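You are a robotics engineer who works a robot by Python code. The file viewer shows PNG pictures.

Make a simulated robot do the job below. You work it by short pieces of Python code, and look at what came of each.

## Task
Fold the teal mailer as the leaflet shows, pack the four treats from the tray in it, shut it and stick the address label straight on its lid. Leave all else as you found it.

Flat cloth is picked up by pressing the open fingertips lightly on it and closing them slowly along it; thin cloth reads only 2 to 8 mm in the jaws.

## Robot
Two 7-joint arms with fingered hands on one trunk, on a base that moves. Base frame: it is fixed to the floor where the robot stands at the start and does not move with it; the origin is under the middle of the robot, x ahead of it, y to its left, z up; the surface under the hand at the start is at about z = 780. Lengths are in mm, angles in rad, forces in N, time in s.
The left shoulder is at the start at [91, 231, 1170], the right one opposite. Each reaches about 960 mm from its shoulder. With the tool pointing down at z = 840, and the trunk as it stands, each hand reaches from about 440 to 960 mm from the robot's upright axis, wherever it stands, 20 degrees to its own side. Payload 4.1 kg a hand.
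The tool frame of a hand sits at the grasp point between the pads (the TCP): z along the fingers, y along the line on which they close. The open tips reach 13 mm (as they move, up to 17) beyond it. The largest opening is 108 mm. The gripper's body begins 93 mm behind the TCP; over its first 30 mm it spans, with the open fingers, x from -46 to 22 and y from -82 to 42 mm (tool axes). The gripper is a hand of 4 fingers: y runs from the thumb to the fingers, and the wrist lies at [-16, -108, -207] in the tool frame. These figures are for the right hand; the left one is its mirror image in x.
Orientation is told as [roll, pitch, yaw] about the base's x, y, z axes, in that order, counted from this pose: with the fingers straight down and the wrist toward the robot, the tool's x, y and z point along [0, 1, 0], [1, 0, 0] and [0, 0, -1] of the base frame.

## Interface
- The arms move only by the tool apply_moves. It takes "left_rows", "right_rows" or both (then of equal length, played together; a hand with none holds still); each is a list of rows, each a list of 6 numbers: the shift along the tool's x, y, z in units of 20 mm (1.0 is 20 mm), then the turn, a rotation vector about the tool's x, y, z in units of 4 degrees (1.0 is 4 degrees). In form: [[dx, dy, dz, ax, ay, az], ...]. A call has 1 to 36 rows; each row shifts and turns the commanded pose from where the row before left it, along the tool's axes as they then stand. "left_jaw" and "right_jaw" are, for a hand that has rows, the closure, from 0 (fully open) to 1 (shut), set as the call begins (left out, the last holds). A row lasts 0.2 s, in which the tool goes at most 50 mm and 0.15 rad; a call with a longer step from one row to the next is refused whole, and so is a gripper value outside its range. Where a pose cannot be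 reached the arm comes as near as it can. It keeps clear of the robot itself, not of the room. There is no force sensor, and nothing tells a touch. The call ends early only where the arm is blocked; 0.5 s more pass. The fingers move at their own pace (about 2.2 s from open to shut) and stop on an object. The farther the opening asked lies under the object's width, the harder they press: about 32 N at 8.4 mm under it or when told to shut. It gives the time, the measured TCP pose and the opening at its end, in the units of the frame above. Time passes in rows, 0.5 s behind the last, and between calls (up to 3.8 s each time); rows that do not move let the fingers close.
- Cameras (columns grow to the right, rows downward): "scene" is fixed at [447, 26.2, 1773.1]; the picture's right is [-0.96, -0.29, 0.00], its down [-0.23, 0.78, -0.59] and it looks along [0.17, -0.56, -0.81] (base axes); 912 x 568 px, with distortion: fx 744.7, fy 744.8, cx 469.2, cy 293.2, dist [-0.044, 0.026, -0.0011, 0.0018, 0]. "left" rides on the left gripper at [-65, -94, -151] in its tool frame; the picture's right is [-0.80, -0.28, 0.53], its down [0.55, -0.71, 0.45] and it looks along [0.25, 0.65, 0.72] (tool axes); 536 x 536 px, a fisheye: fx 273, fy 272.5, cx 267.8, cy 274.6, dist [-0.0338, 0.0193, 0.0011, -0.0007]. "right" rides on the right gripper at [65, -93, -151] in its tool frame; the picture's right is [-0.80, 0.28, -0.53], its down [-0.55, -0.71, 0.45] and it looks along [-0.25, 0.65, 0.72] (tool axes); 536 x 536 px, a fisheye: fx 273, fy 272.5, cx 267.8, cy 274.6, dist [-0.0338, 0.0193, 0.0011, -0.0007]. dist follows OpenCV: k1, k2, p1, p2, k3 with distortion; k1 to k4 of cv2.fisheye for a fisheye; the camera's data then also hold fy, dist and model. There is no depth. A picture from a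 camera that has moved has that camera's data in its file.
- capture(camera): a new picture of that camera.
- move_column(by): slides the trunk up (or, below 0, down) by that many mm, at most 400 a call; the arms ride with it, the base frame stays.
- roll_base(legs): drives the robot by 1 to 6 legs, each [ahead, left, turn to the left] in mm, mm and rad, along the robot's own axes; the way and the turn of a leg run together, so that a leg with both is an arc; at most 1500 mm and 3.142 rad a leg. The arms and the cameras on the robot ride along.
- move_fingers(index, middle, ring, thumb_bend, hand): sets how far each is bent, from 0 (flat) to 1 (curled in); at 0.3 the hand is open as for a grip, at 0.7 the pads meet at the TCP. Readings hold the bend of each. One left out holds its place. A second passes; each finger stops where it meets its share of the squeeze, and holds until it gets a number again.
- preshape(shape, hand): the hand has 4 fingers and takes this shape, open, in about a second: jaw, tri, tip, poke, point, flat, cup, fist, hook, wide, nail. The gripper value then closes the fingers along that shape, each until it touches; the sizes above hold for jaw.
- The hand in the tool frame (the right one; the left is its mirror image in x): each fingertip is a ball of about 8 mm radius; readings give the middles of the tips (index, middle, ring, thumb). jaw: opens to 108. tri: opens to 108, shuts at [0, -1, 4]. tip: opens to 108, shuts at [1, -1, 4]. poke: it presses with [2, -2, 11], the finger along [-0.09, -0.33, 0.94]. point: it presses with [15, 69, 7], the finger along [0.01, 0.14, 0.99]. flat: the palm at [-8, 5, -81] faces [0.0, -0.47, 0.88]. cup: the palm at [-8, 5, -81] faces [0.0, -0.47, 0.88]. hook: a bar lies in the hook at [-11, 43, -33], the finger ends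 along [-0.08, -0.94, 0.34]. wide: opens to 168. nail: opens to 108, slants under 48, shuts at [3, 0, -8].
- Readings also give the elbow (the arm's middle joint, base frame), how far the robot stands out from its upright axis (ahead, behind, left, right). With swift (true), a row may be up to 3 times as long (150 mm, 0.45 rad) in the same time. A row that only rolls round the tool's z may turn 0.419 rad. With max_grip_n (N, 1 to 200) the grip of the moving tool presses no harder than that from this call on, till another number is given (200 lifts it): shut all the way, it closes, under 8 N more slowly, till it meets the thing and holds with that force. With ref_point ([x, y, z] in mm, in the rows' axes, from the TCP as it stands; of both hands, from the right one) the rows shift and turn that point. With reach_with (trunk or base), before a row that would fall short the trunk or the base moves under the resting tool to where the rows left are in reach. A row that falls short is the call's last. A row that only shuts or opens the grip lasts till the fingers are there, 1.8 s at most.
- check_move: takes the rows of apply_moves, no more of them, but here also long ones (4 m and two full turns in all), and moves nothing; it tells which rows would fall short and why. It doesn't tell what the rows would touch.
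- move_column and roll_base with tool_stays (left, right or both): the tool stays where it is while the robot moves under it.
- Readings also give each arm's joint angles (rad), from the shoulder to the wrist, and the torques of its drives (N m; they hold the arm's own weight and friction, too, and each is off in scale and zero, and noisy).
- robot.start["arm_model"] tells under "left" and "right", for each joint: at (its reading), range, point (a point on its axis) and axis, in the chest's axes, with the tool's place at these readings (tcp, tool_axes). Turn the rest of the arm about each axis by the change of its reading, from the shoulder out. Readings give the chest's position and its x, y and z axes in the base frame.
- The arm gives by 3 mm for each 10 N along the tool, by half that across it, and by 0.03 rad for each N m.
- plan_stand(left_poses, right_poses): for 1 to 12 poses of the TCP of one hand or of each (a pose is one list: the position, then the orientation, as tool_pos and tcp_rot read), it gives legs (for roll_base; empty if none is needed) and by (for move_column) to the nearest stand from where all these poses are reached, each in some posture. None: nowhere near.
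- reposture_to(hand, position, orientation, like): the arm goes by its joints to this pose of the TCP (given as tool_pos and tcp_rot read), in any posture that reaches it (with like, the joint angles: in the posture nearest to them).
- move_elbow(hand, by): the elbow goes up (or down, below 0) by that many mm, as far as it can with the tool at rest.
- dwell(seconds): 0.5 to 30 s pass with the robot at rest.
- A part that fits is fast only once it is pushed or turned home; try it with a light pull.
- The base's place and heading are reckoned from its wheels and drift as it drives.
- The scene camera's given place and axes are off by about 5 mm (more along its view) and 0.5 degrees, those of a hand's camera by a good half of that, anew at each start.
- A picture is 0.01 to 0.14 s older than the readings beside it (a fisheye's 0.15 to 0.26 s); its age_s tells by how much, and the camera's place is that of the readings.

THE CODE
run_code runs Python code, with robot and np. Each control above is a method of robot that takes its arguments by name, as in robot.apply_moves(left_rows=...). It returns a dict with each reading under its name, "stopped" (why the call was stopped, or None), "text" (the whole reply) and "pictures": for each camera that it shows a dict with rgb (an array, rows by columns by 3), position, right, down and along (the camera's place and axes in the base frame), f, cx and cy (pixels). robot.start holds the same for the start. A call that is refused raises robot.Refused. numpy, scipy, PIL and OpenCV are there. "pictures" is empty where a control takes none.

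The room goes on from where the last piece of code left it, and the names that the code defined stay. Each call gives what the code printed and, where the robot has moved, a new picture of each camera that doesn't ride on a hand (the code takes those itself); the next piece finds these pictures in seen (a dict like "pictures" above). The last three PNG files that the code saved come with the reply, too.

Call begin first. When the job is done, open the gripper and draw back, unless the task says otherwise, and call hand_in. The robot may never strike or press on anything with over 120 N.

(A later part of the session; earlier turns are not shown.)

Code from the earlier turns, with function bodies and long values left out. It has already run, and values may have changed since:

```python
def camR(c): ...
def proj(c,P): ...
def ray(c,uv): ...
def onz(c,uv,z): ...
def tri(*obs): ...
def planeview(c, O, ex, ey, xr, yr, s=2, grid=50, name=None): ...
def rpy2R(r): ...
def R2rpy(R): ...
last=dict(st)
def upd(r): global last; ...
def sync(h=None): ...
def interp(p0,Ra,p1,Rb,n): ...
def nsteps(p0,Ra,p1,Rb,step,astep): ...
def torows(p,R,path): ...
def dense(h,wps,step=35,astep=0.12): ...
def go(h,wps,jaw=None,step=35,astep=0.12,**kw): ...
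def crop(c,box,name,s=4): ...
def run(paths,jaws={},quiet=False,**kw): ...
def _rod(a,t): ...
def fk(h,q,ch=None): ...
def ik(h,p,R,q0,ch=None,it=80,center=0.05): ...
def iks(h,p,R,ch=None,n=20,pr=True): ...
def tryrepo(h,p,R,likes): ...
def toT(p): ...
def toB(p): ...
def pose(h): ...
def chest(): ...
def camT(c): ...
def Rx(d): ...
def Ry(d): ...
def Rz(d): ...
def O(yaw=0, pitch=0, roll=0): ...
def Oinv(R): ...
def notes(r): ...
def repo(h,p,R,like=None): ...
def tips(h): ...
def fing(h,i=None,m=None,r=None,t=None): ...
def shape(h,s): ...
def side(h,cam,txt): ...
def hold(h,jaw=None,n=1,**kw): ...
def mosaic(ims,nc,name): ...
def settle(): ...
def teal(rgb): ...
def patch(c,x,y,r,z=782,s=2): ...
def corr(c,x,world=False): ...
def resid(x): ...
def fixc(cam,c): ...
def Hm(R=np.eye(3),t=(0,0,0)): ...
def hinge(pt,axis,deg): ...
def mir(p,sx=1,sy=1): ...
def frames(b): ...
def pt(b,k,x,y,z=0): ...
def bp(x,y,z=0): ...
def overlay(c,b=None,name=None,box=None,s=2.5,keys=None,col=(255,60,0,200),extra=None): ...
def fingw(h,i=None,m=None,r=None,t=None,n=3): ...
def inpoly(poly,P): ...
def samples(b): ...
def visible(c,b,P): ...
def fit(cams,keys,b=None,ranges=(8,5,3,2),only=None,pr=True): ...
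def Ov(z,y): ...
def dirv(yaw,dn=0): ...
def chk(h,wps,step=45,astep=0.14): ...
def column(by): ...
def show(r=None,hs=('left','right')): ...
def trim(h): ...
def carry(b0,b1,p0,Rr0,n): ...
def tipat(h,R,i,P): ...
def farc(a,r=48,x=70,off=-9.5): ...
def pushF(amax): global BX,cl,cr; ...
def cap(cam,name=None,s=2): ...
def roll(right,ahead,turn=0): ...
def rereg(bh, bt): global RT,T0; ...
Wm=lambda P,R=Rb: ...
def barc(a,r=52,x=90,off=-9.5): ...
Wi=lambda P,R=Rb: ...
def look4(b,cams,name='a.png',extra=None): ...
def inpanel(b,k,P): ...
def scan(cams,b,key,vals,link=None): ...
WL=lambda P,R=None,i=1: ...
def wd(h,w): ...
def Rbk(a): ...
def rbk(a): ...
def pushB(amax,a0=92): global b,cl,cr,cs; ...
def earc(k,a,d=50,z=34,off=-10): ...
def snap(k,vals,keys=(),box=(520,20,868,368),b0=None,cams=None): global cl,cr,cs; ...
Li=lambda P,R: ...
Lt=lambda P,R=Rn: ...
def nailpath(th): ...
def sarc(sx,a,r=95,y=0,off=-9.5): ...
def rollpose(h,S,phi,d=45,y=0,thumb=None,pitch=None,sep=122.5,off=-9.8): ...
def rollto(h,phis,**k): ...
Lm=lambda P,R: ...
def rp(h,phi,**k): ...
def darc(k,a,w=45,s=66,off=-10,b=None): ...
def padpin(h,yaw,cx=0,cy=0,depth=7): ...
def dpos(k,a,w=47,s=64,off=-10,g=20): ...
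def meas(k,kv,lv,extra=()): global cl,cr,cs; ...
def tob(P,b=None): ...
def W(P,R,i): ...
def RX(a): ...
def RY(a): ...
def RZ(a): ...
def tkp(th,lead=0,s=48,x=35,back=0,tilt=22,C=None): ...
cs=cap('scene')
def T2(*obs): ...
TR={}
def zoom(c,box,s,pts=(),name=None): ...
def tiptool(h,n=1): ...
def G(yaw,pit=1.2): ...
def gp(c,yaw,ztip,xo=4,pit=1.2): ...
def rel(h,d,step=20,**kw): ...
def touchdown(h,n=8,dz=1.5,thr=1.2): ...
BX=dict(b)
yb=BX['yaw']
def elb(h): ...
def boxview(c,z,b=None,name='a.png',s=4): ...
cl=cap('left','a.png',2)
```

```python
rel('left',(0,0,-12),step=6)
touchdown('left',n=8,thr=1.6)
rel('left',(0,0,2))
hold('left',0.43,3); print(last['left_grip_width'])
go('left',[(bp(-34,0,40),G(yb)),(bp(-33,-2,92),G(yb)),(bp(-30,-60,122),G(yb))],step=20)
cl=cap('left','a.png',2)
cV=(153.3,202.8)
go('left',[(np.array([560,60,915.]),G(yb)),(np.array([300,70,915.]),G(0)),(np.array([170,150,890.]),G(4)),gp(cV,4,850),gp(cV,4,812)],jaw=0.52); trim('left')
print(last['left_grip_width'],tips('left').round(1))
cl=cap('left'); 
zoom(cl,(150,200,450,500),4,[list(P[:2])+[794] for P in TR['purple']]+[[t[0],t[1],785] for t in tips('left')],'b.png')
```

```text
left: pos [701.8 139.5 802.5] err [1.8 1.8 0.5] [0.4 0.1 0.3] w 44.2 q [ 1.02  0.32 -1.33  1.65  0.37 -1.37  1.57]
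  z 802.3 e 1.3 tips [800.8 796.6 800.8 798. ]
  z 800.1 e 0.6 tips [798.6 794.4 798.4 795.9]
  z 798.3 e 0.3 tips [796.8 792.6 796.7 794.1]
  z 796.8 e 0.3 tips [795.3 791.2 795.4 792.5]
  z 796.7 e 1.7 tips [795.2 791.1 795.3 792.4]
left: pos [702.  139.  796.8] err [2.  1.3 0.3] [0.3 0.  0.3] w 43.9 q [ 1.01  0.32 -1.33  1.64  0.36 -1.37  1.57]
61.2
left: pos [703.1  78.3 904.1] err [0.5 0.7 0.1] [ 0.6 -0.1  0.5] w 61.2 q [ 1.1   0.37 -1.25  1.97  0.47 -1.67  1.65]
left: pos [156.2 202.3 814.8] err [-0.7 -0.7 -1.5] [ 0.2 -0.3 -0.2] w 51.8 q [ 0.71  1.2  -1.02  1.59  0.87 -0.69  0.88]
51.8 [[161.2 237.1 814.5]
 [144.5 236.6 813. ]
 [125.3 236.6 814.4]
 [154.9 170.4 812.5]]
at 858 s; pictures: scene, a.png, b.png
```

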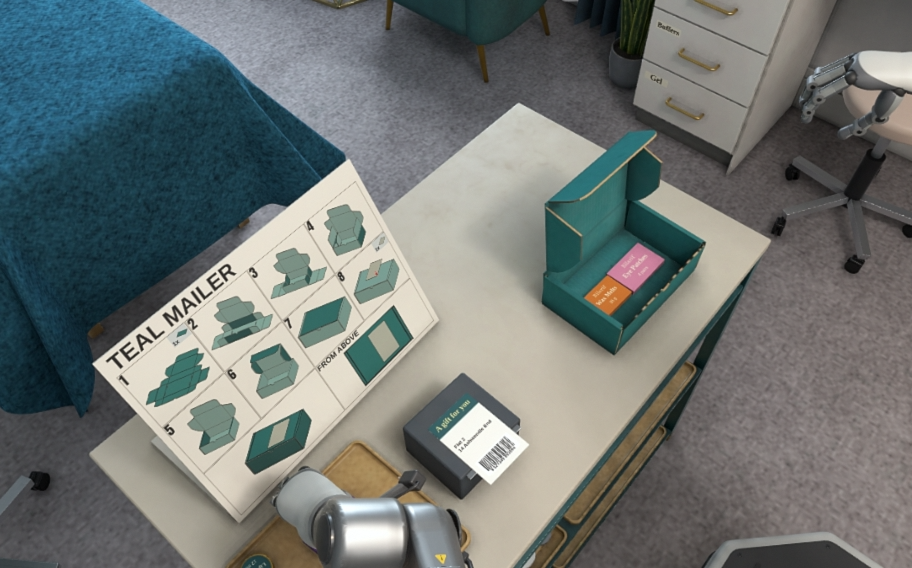

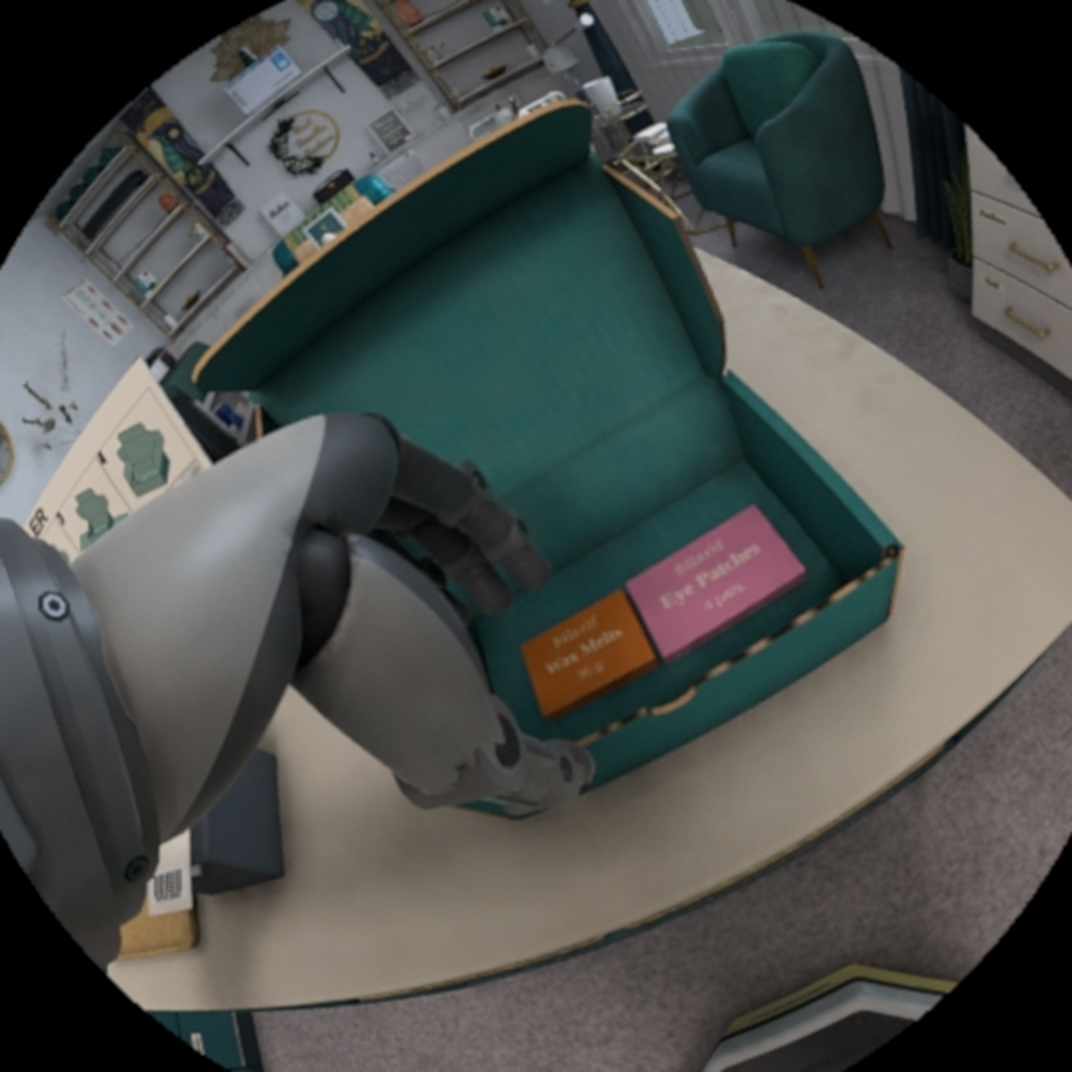

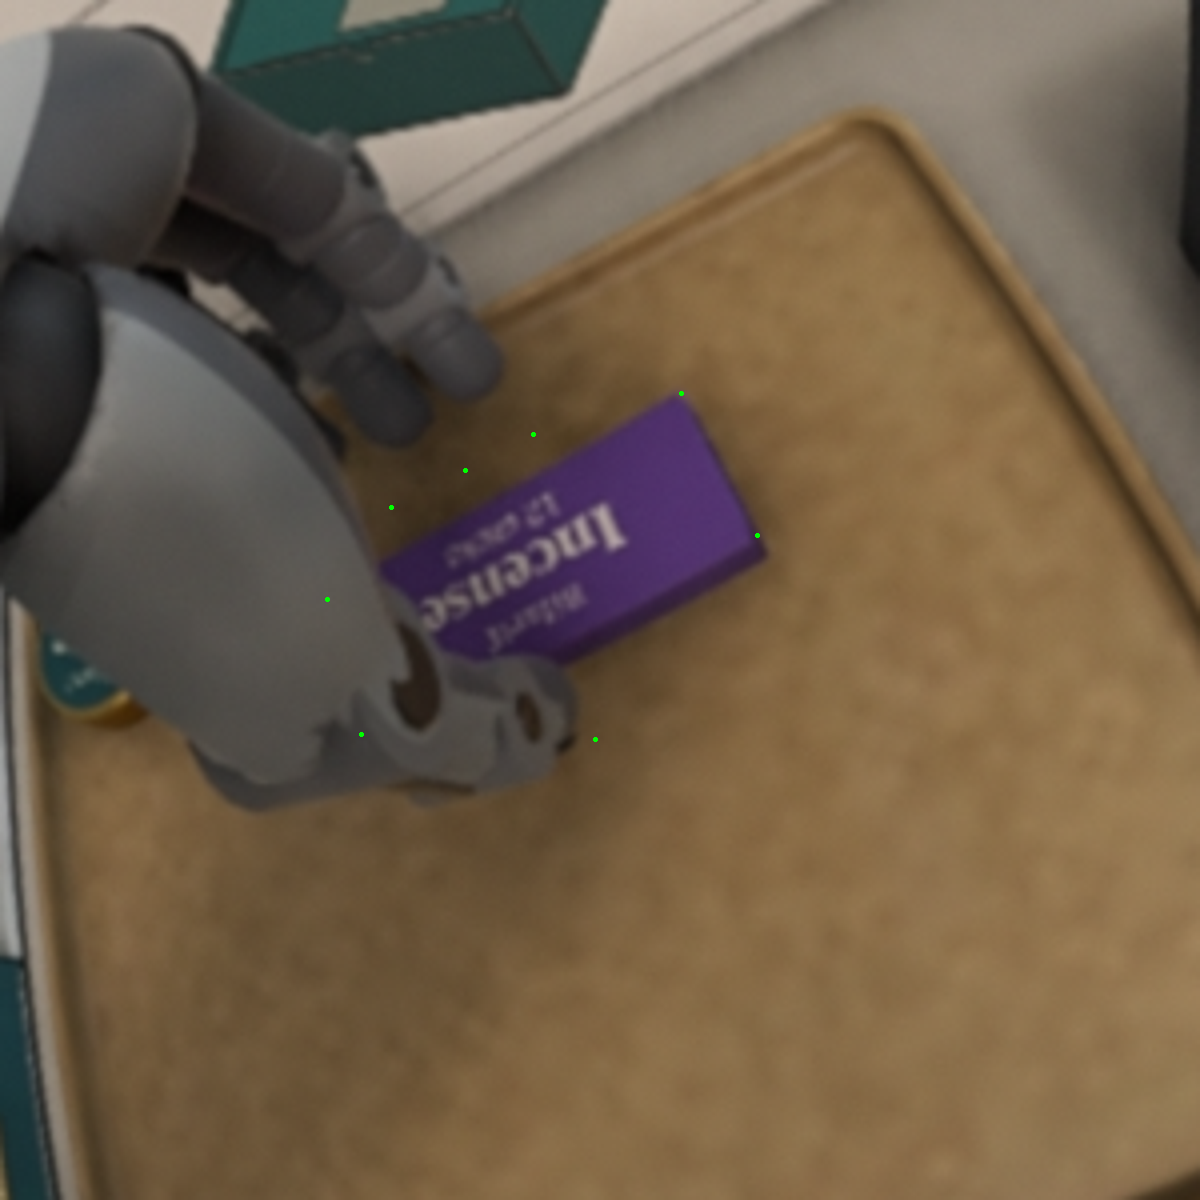

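```python
rel('left',(0,0,-14),step=6)
touchdown('left',n=8,thr=2.0)
print(pose('left')[0])
if pose('left')[0][2]<798.2:
    rel('left',(0,0,2.5))
    hold('left',1.0,4,max_grip_n=12)
    print(last['left_grip_width'],tips('left').round(1)); zV=pose('left')[0][2]
    rel('left',(0,0,30),step=8)
    print(last['left_grip_width'])
cl=cap('left'); zoom(cl,(150,200,450,500),4,[],'a.png')
```

```text
left: pos [156.4 204.8 804.2] err [-0.5  1.8  1.9] [-0.1  0.  -0. ] w 51.8 q [ 0.7   1.18 -1.02  1.57  0.86 -0.68  0.88]
  z 801.9 e -0.8 tips [799.8 798.3 799.7 797.8]
  z 800.8 e -0.4 tips [798.7 797.2 798.6 796.7]
  z 799.4 e -0.3 tips [797.3 795.8 797.2 795.3]
  z 797.7 e -0.5 tips [795.6 794.1 795.5 793.6]
  z 796.0 e -0.7 tips [793.9 792.4 793.8 791.9]
  z 795.8 e 0.6 tips [793.7 792.2 793.6 791.7]
  z 796.4 e 2.7 tips [794.3 792.  794.3 792.3]
[158.57620258 205.58316559 796.4       ]
left: pos [158.4 205.5 795.8] err [1.5 2.5 1.5] [-0.1  0.4  0.3] w 52.4 q [ 0.7   1.17 -1.02  1.56  0.84 -0.68  0.89]
33.4 [[165.6 225.8 793.4]
 [148.6 225.1 791. ]
 [129.4 220.2 793.1]
 [159.  176.9 791.9]]
left: pos [157.  205.4 826.2] err [0.1 2.4 1.9] [-0.1  0.4  0.3] w 29.0 q [ 0.72  1.21 -1.    1.6   0.88 -0.72  0.88]
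29.0
at 866 s; pictures: scene, a.png
```

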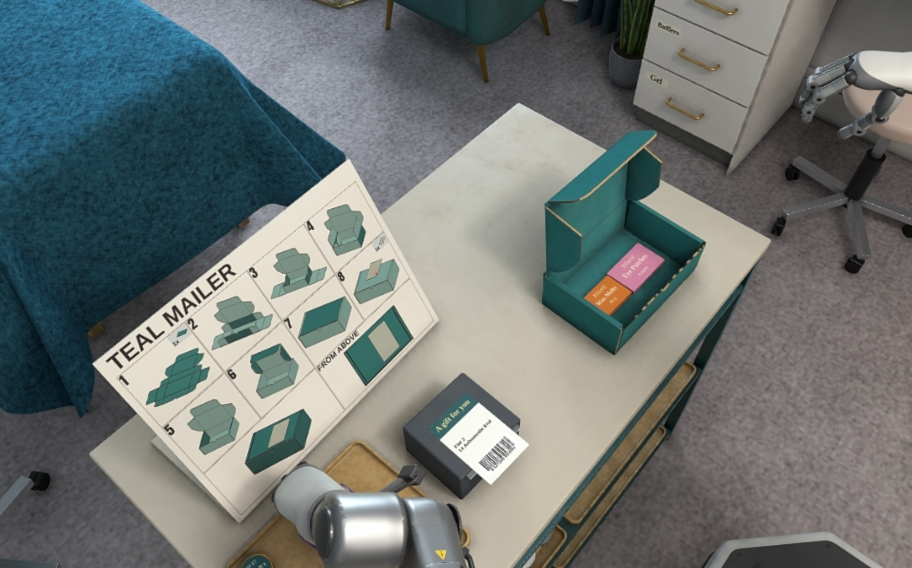

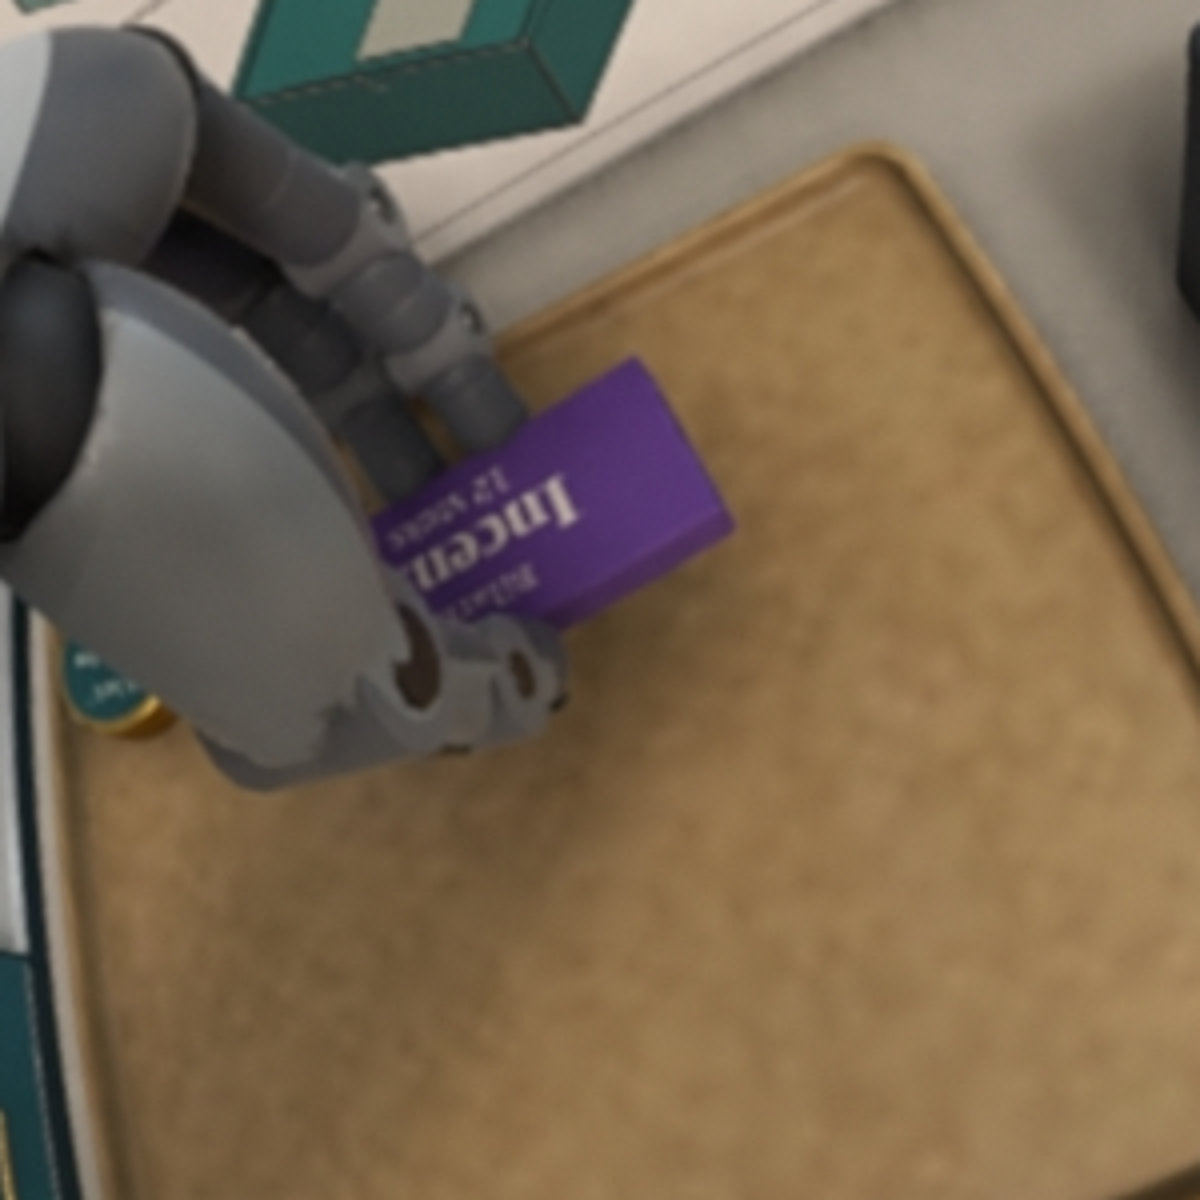

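```python
go('left',[(np.array([160,180,860.]),G(4)),(np.array([180,110,900.]),G(2))],step=20)
print(last['left_grip_width'])
go('left',[(np.array([300,70,915.]),G(0)),(np.array([560,60,915.]),G(yb)),(bp(45,-60,122),G(yb))],step=30)
print(last['left_grip_width'])
go('left',[(bp(48,-20,105),G(yb)),(bp(48,2,92),G(yb))],step=20); trim('left')
go('left',[(bp(48,2,30),G(yb))],step=15); trim('left')
touchdown('left',n=9,thr=1.8)
cl=cap('left','a.png',2)
```

```text
left: pos [180.2 112.5 903.1] err [0.2 2.5 3.1] [0.1 0.4 0.1] w 28.2 q [ 0.63  1.49 -0.93  2.03  0.85 -0.79  1.07]
28.2
left: pos [779.4  79.1 905. ] err [1.9 4.4 1. ] [-0.   0.6  0.4] w 29.0 q [ 1.18  0.19 -1.27  1.78  0.5  -1.67  1.66]
29.0
left: pos [785.  140.2 873.7] err [ 2.   3.8 -0.3] [0.1 0.2 0.3] w 29.0 q [ 1.19  0.16 -1.29  1.54  0.5  -1.48  1.59]
left: pos [782.9 136.  810.7] err [-0.1 -0.5 -1.3] [ 0.1  0.1 -0.3] w 28.5 q [ 1.12  0.14 -1.36  1.47  0.42 -1.37  1.61]
  z 811.5 e 0.2 tips [808.1 806.6 808.9 808.2]
  z 810.7 e 0.9 tips [807.3 805.8 808.1 807.4]
  z 809.5 e 1.2 tips [806.1 804.6 806.9 806.2]
  z 807.1 e 0.3 tips [803.7 802.2 805.2 803.8]
  z 807.2 e 1.9 tips [803.8 802.3 805.3 803.9]
at 881 s; pictures: scene, a.png
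```

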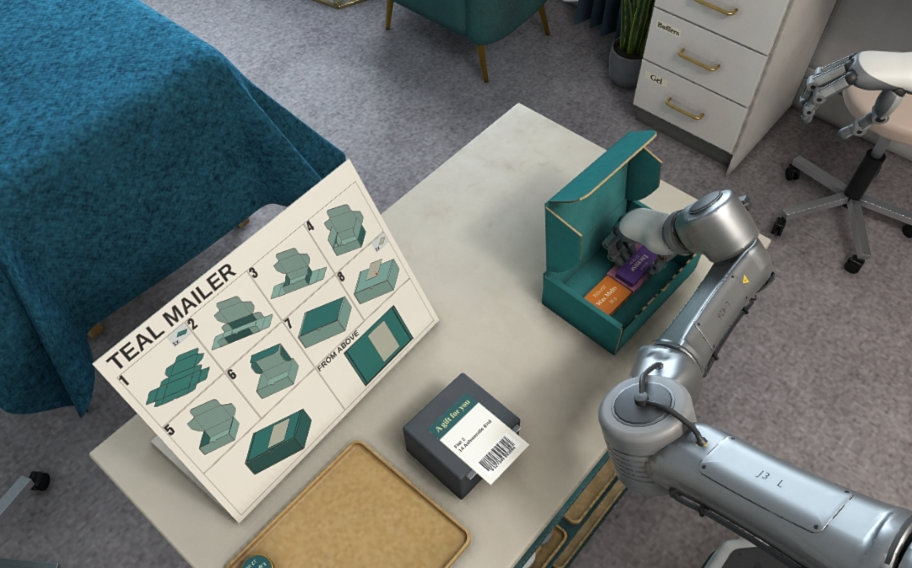

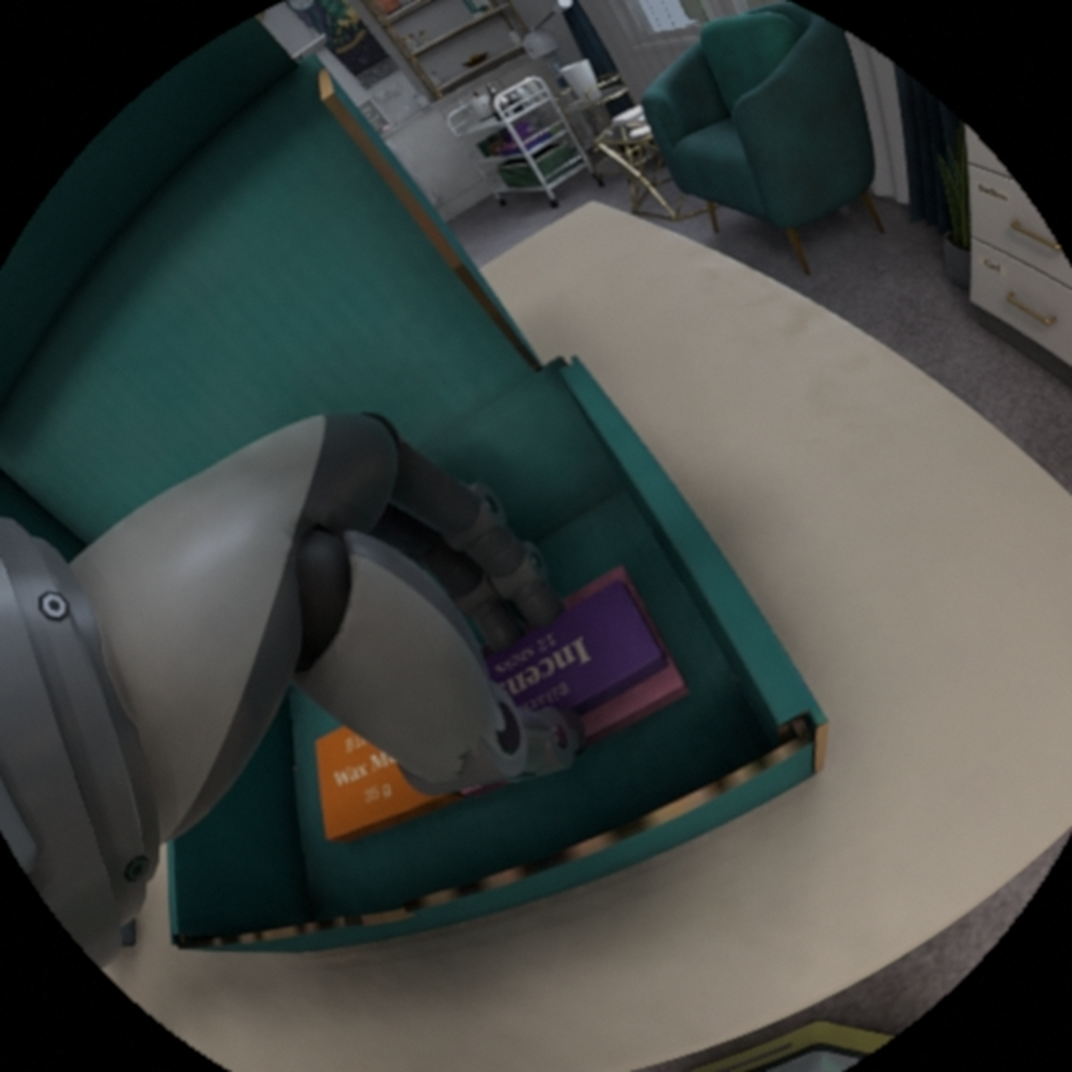

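```python
rel('left',(0,0,-1.5)); rel('left',(0,0,1.5))
hold('left',0.52,3); print(last['left_grip_width'])
go('left',[(bp(48,2,45),G(yb)),(bp(48,0,92),G(yb)),(bp(45,-60,122),G(yb))],step=20)
cl=cap('left','a.png',2)
go('left',[(np.array([560,60,915.]),G(yb)),(np.array([300,70,915.]),G(0)),(np.array([100,130,890.]),G(4)),(np.array([-10,190,850.]),O(0,15))],jaw=0.3)
settle(); u1=cap('left'); zoom(u1,(200,150,500,450),4,[],'b.png')
```

```text
left: pos [783.3 136.8 806.7] err [0.3 0.3 3.7] [-0.3 -0.1  0.4] w 28.5 q [ 1.11  0.13 -1.36  1.45  0.42 -1.37  1.61]
left: pos [782.9 136.6 807. ] err [-0.1  0.1  2.5] [-0.4 -0.1  0.4] w 28.5 q [ 1.11  0.13 -1.36  1.45  0.42 -1.37  1.61]
52.6
left: pos [781.   75.8 907.5] err [3.4 1.2 3.5] [-0.2 -0.2  0.4] w 52.6 q [ 1.17  0.18 -1.26  1.79  0.5  -1.68  1.67]
left: pos [-11.4 189.6 848.3] err [-1.4 -0.4 -1.7] [-0.6 -0.2  0.1] w 76.9 q [ 0.64  1.4  -1.06  1.42  1.06 -0.25  0.56]
at 893 s; pictures: scene, a.png, b.png
```

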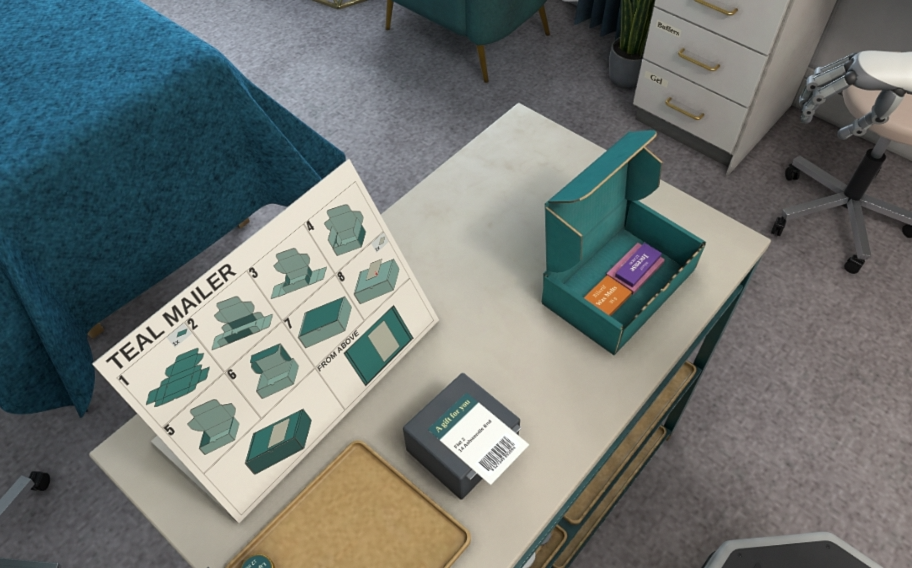

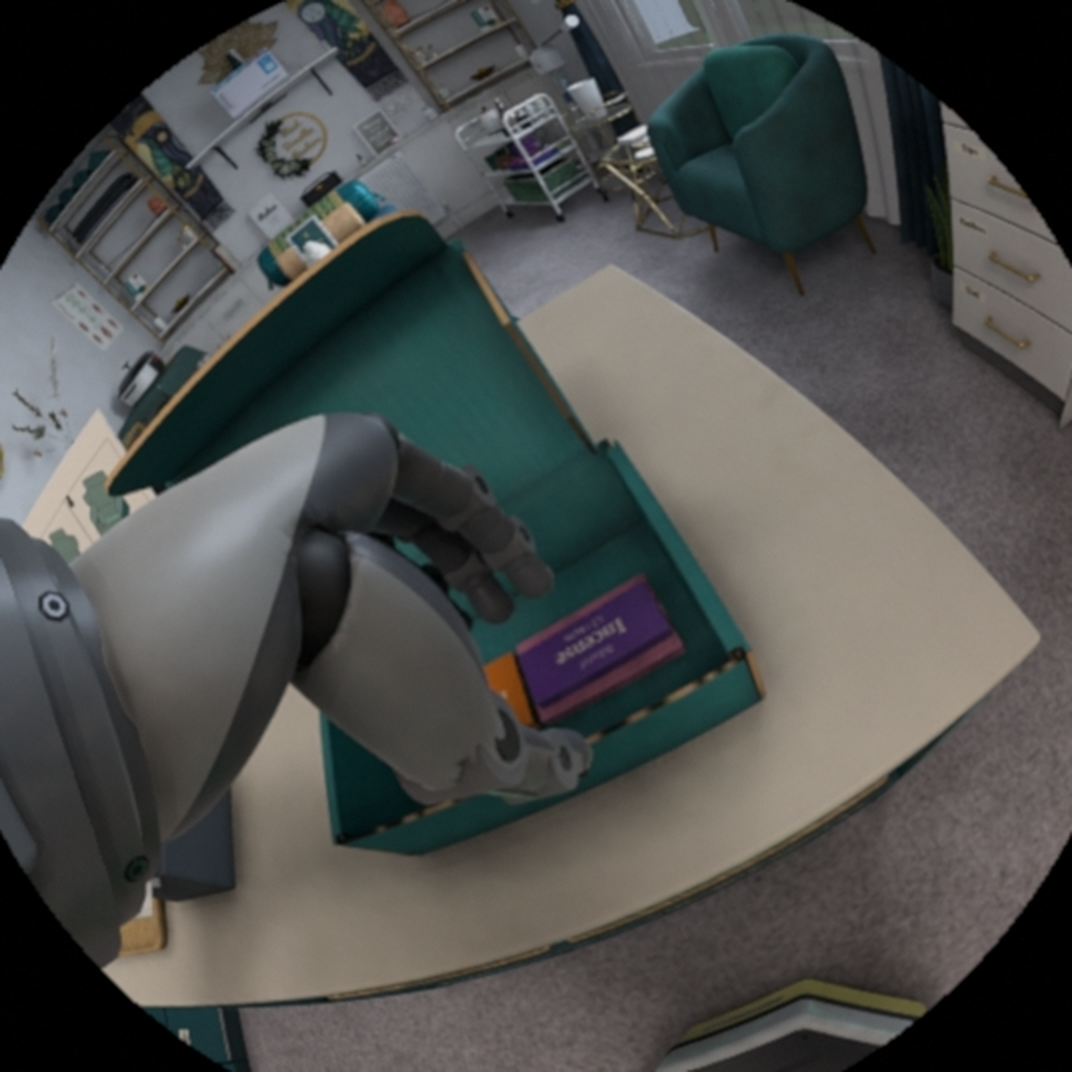

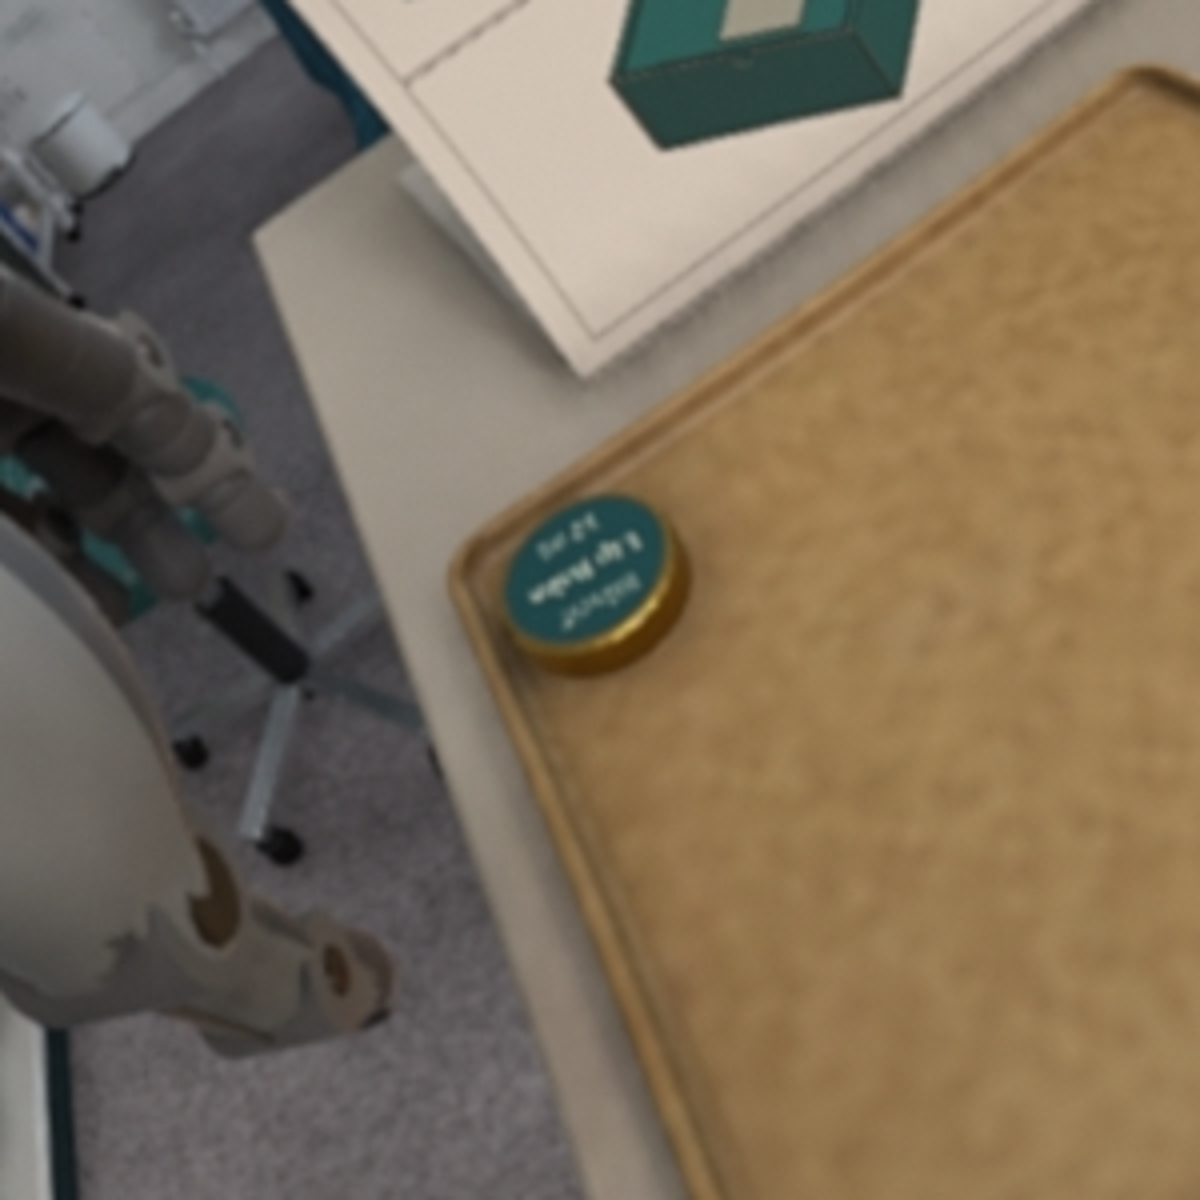

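```python
go('left',[(np.array([-10,190,870.]),O(0,-10))]); settle(); u2=cap('left')
go('left',[(np.array([10,170,845.]),O(0,45))]); settle(); u3=cap('left')
go('left',[(np.array([70,200,850.]),O(50,20))]); settle(); u4=cap('left')
ims=[]
for z in (790,795):
    for c in (u2,u3,u4):
        ims.append(planeview(c,np.array([0,0,z*1.]),np.array([1.,0,0]),np.array([0,1.,0]),(0,100),(190,290),5,10))
mosaic(ims,3,'a.png')
for c in (u2,u3,u4): print(np.round(c['pos'] if 'pos' in c else c['position']))
```

```text
left: pos [ -9.7 189.9 867. ] err [ 0.3 -0.1 -3. ] [-0.1 -0.2  0.1] w 76.9 q [ 1.01  1.29 -1.21  1.15  1.62 -0.85  0.08]
left: pos [  9.6 170.1 842.3] err [-0.4  0.1 -2.7] [-0.2 -0.   0.2] w 76.9 q [ 0.06  0.91 -0.16  1.4   0.18  0.04  0.74]
left: pos [ 70.  199.9 847.3] err [-0.  -0.1 -2.7] [-0.5 -0.1  0.2] w 76.9 q [ 0.43  0.47 -0.04  1.48 -0.32 -1.29  0.98]
[  57.  126. 1030.]
[ 77.  -1. 882.]
[218. 166. 957.]
at 902 s; pictures: scene, a.png
```

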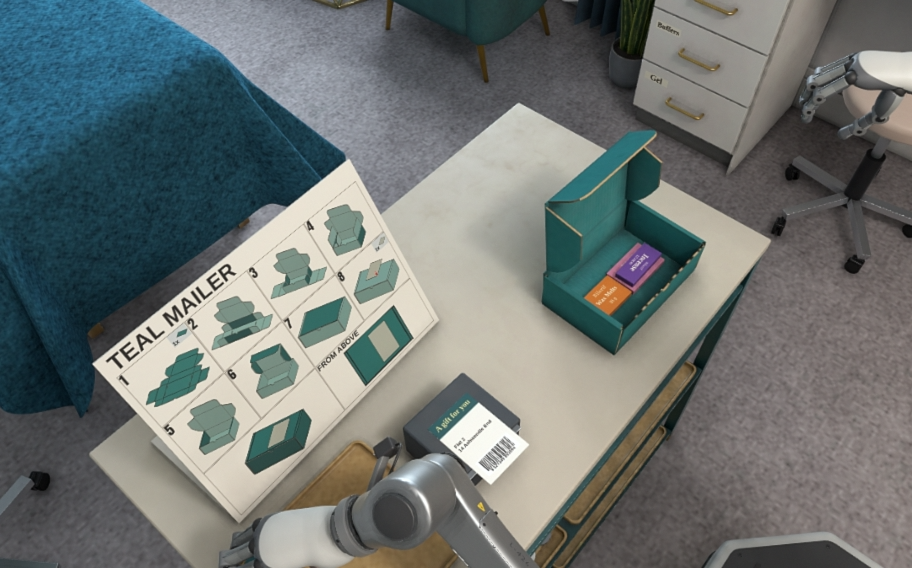

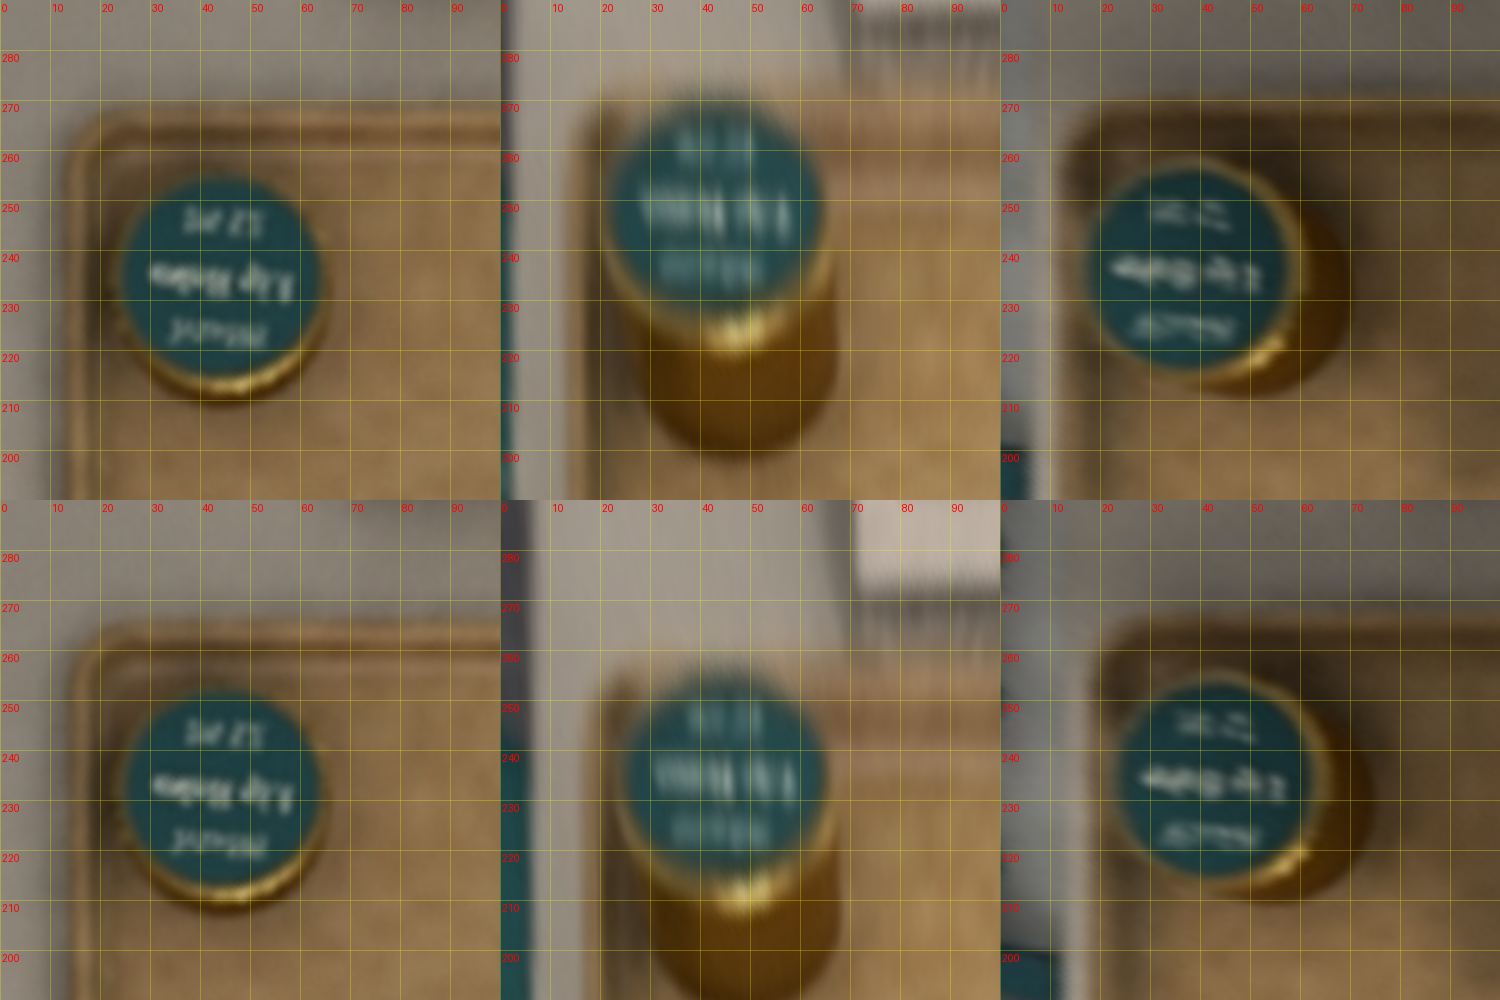

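```python
go('left',[(np.array([60,190,870.]),G(0))])
shape('left','tri'); hold('left',0.27,3)
A=[]
for i in range(4):
    hold('left',0.27,1); A.append(tiptool('left'))
TT=np.mean(A,0); print(last['left_grip_width'],TT.round(1))
def fp(P,R): return (np.array(P,float)-R@(TT[0]+TT[1])/2,R)
Rg=G(0)
go('left',[fp((44.3,266,830),Rg),fp((44.3,266,808),Rg)],step=15); trim('left')
print(tips('left').round(1))
cl=cap('left'); zoom(cl,(150,200,450,500),4,[[44.3,233,795.5]]+[[t[0],t[1],791] for t in tips('left')],'a.png')
```

```text
left: pos [ 58.8 189.6 868.1] err [-1.2 -0.4 -1.9] [-0.1 -0.3 -0.1] w 76.9 q [ 0.47  0.82  0.02  1.43  0.87 -1.27  0.04]
80.9 [[ -9.3  47.1   4.6]
 [ 10.4  47.5   4.1]
 [ 26.8  -8.  -59.1]
 [  4.8 -47.6   3.1]]
left: pos [ 45.9 217.3 807.2] err [ 1.4 -1.3 -4.2] [-0.1 -0.4 -0.1] w 80.9 q [ 0.54  0.77 -0.03  1.18  0.87 -1.12 -0.09]
[[ 53.9 265.6 810.7]
 [ 34.2 266.  809.4]
 [ 12.  209.4 869.8]
 [ 39.6 170.9 809.2]]
at 910 s; pictures: scene, a.png
```

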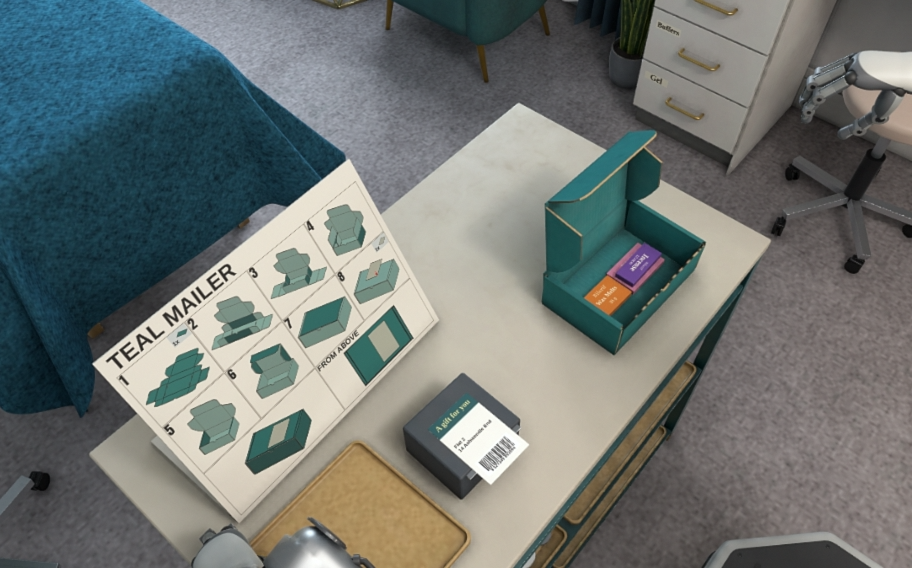

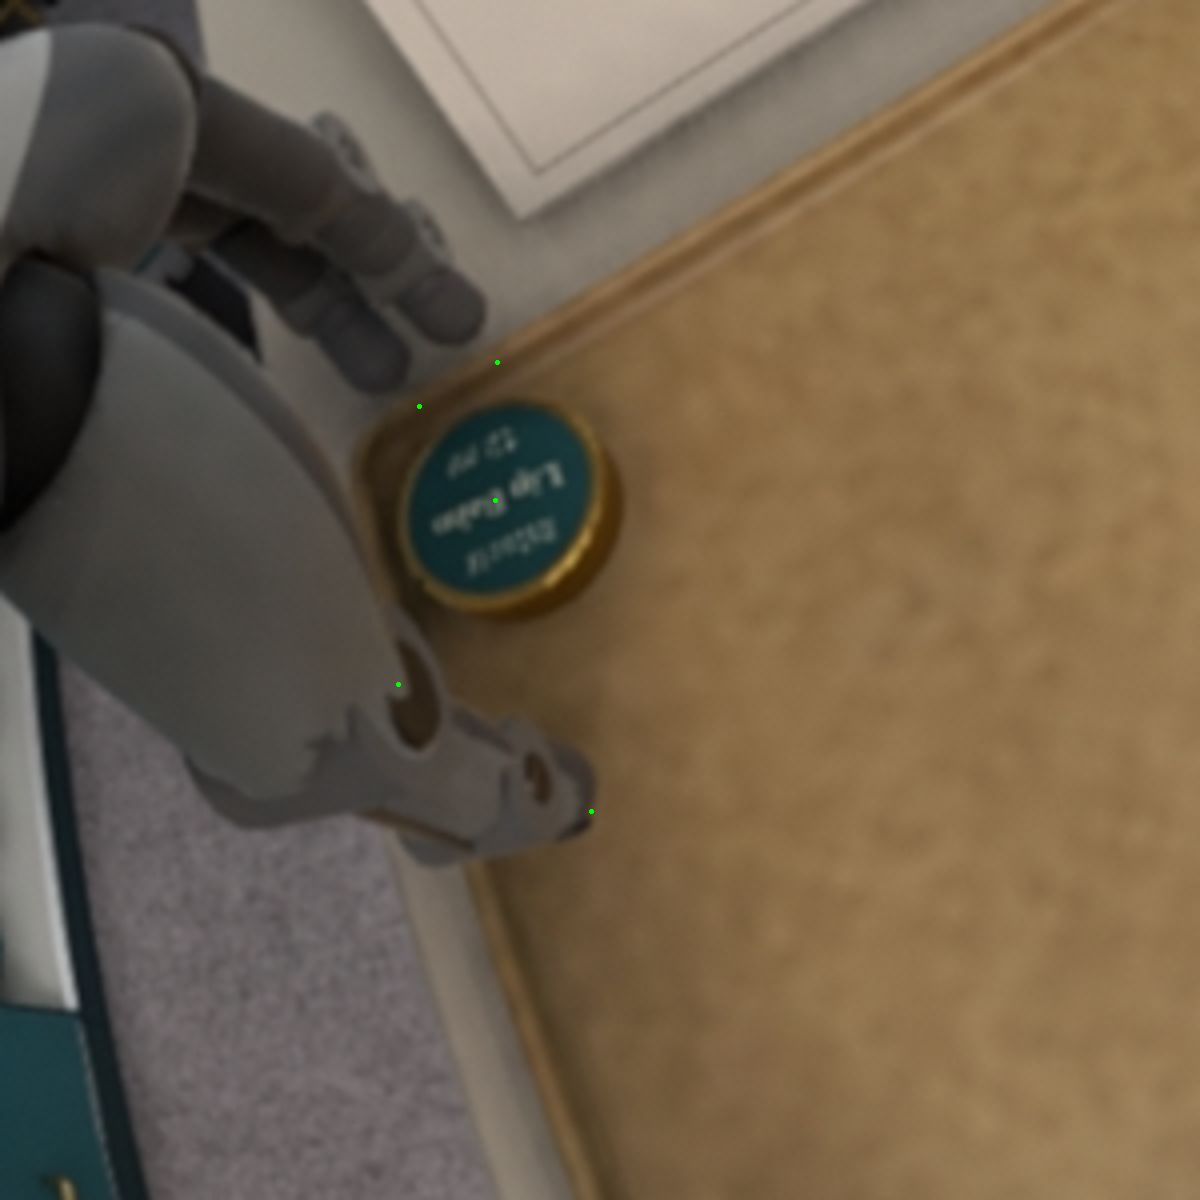

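```python
z0=tips('left')[:2,2].mean()
rel('left',(0,-1.5,-(z0-801.5)),step=3); print(tips('left').round(1))
z0=tips('left')[:2,2].mean()
rel('left',(0,-4,-(z0-799)),step=2); print(tips('left').round(1))
rel('left',(1,-5,-2),step=2); print(tips('left').round(1))
cl=cap('left'); zoom(cl,(150,200,450,500),4,[[44.3,233,795.5]]+[[t[0],t[1],791] for t in tips('left')],'a.png')
```

```text
left: pos [ 45.2 217.3 806.2] err [0.8 0.1 3.4] [-0.3  0.1  0. ] w 80.9 q [ 0.55  0.77 -0.04  1.17  0.87 -1.12 -0.09]
[[ 54.9 264.4 803.2]
 [ 35.2 264.8 802. ]
 [ 13.4 208.3 862.6]
 [ 40.7 169.7 801.9]]
left: pos [ 44.3 214.8 804.9] err [-0.1  1.7  5.7] [ 0.3  0.3 -0.2] w 81.8 q [ 0.53  0.77 -0.03  1.18  0.87 -1.11 -0.09]
[[ 54.1 261.9 802.4]
 [ 35.6 263.3 801.2]
 [ 12.8 205.4 861.4]
 [ 39.7 167.3 800.1]]
left: pos [ 45.6 207.5 800.2] err [ 0.2 -0.6  3. ] [-0.3  0.3 -0. ] w 80.4 q [ 0.51  0.77 -0.03  1.21  0.86 -1.12 -0.08]
[[ 55.3 254.7 797.1]
 [ 36.9 253.9 794.9]
 [ 14.1 198.7 856.8]
 [ 41.1 160.  796. ]]
at 913 s; pictures: scene, a.png
```

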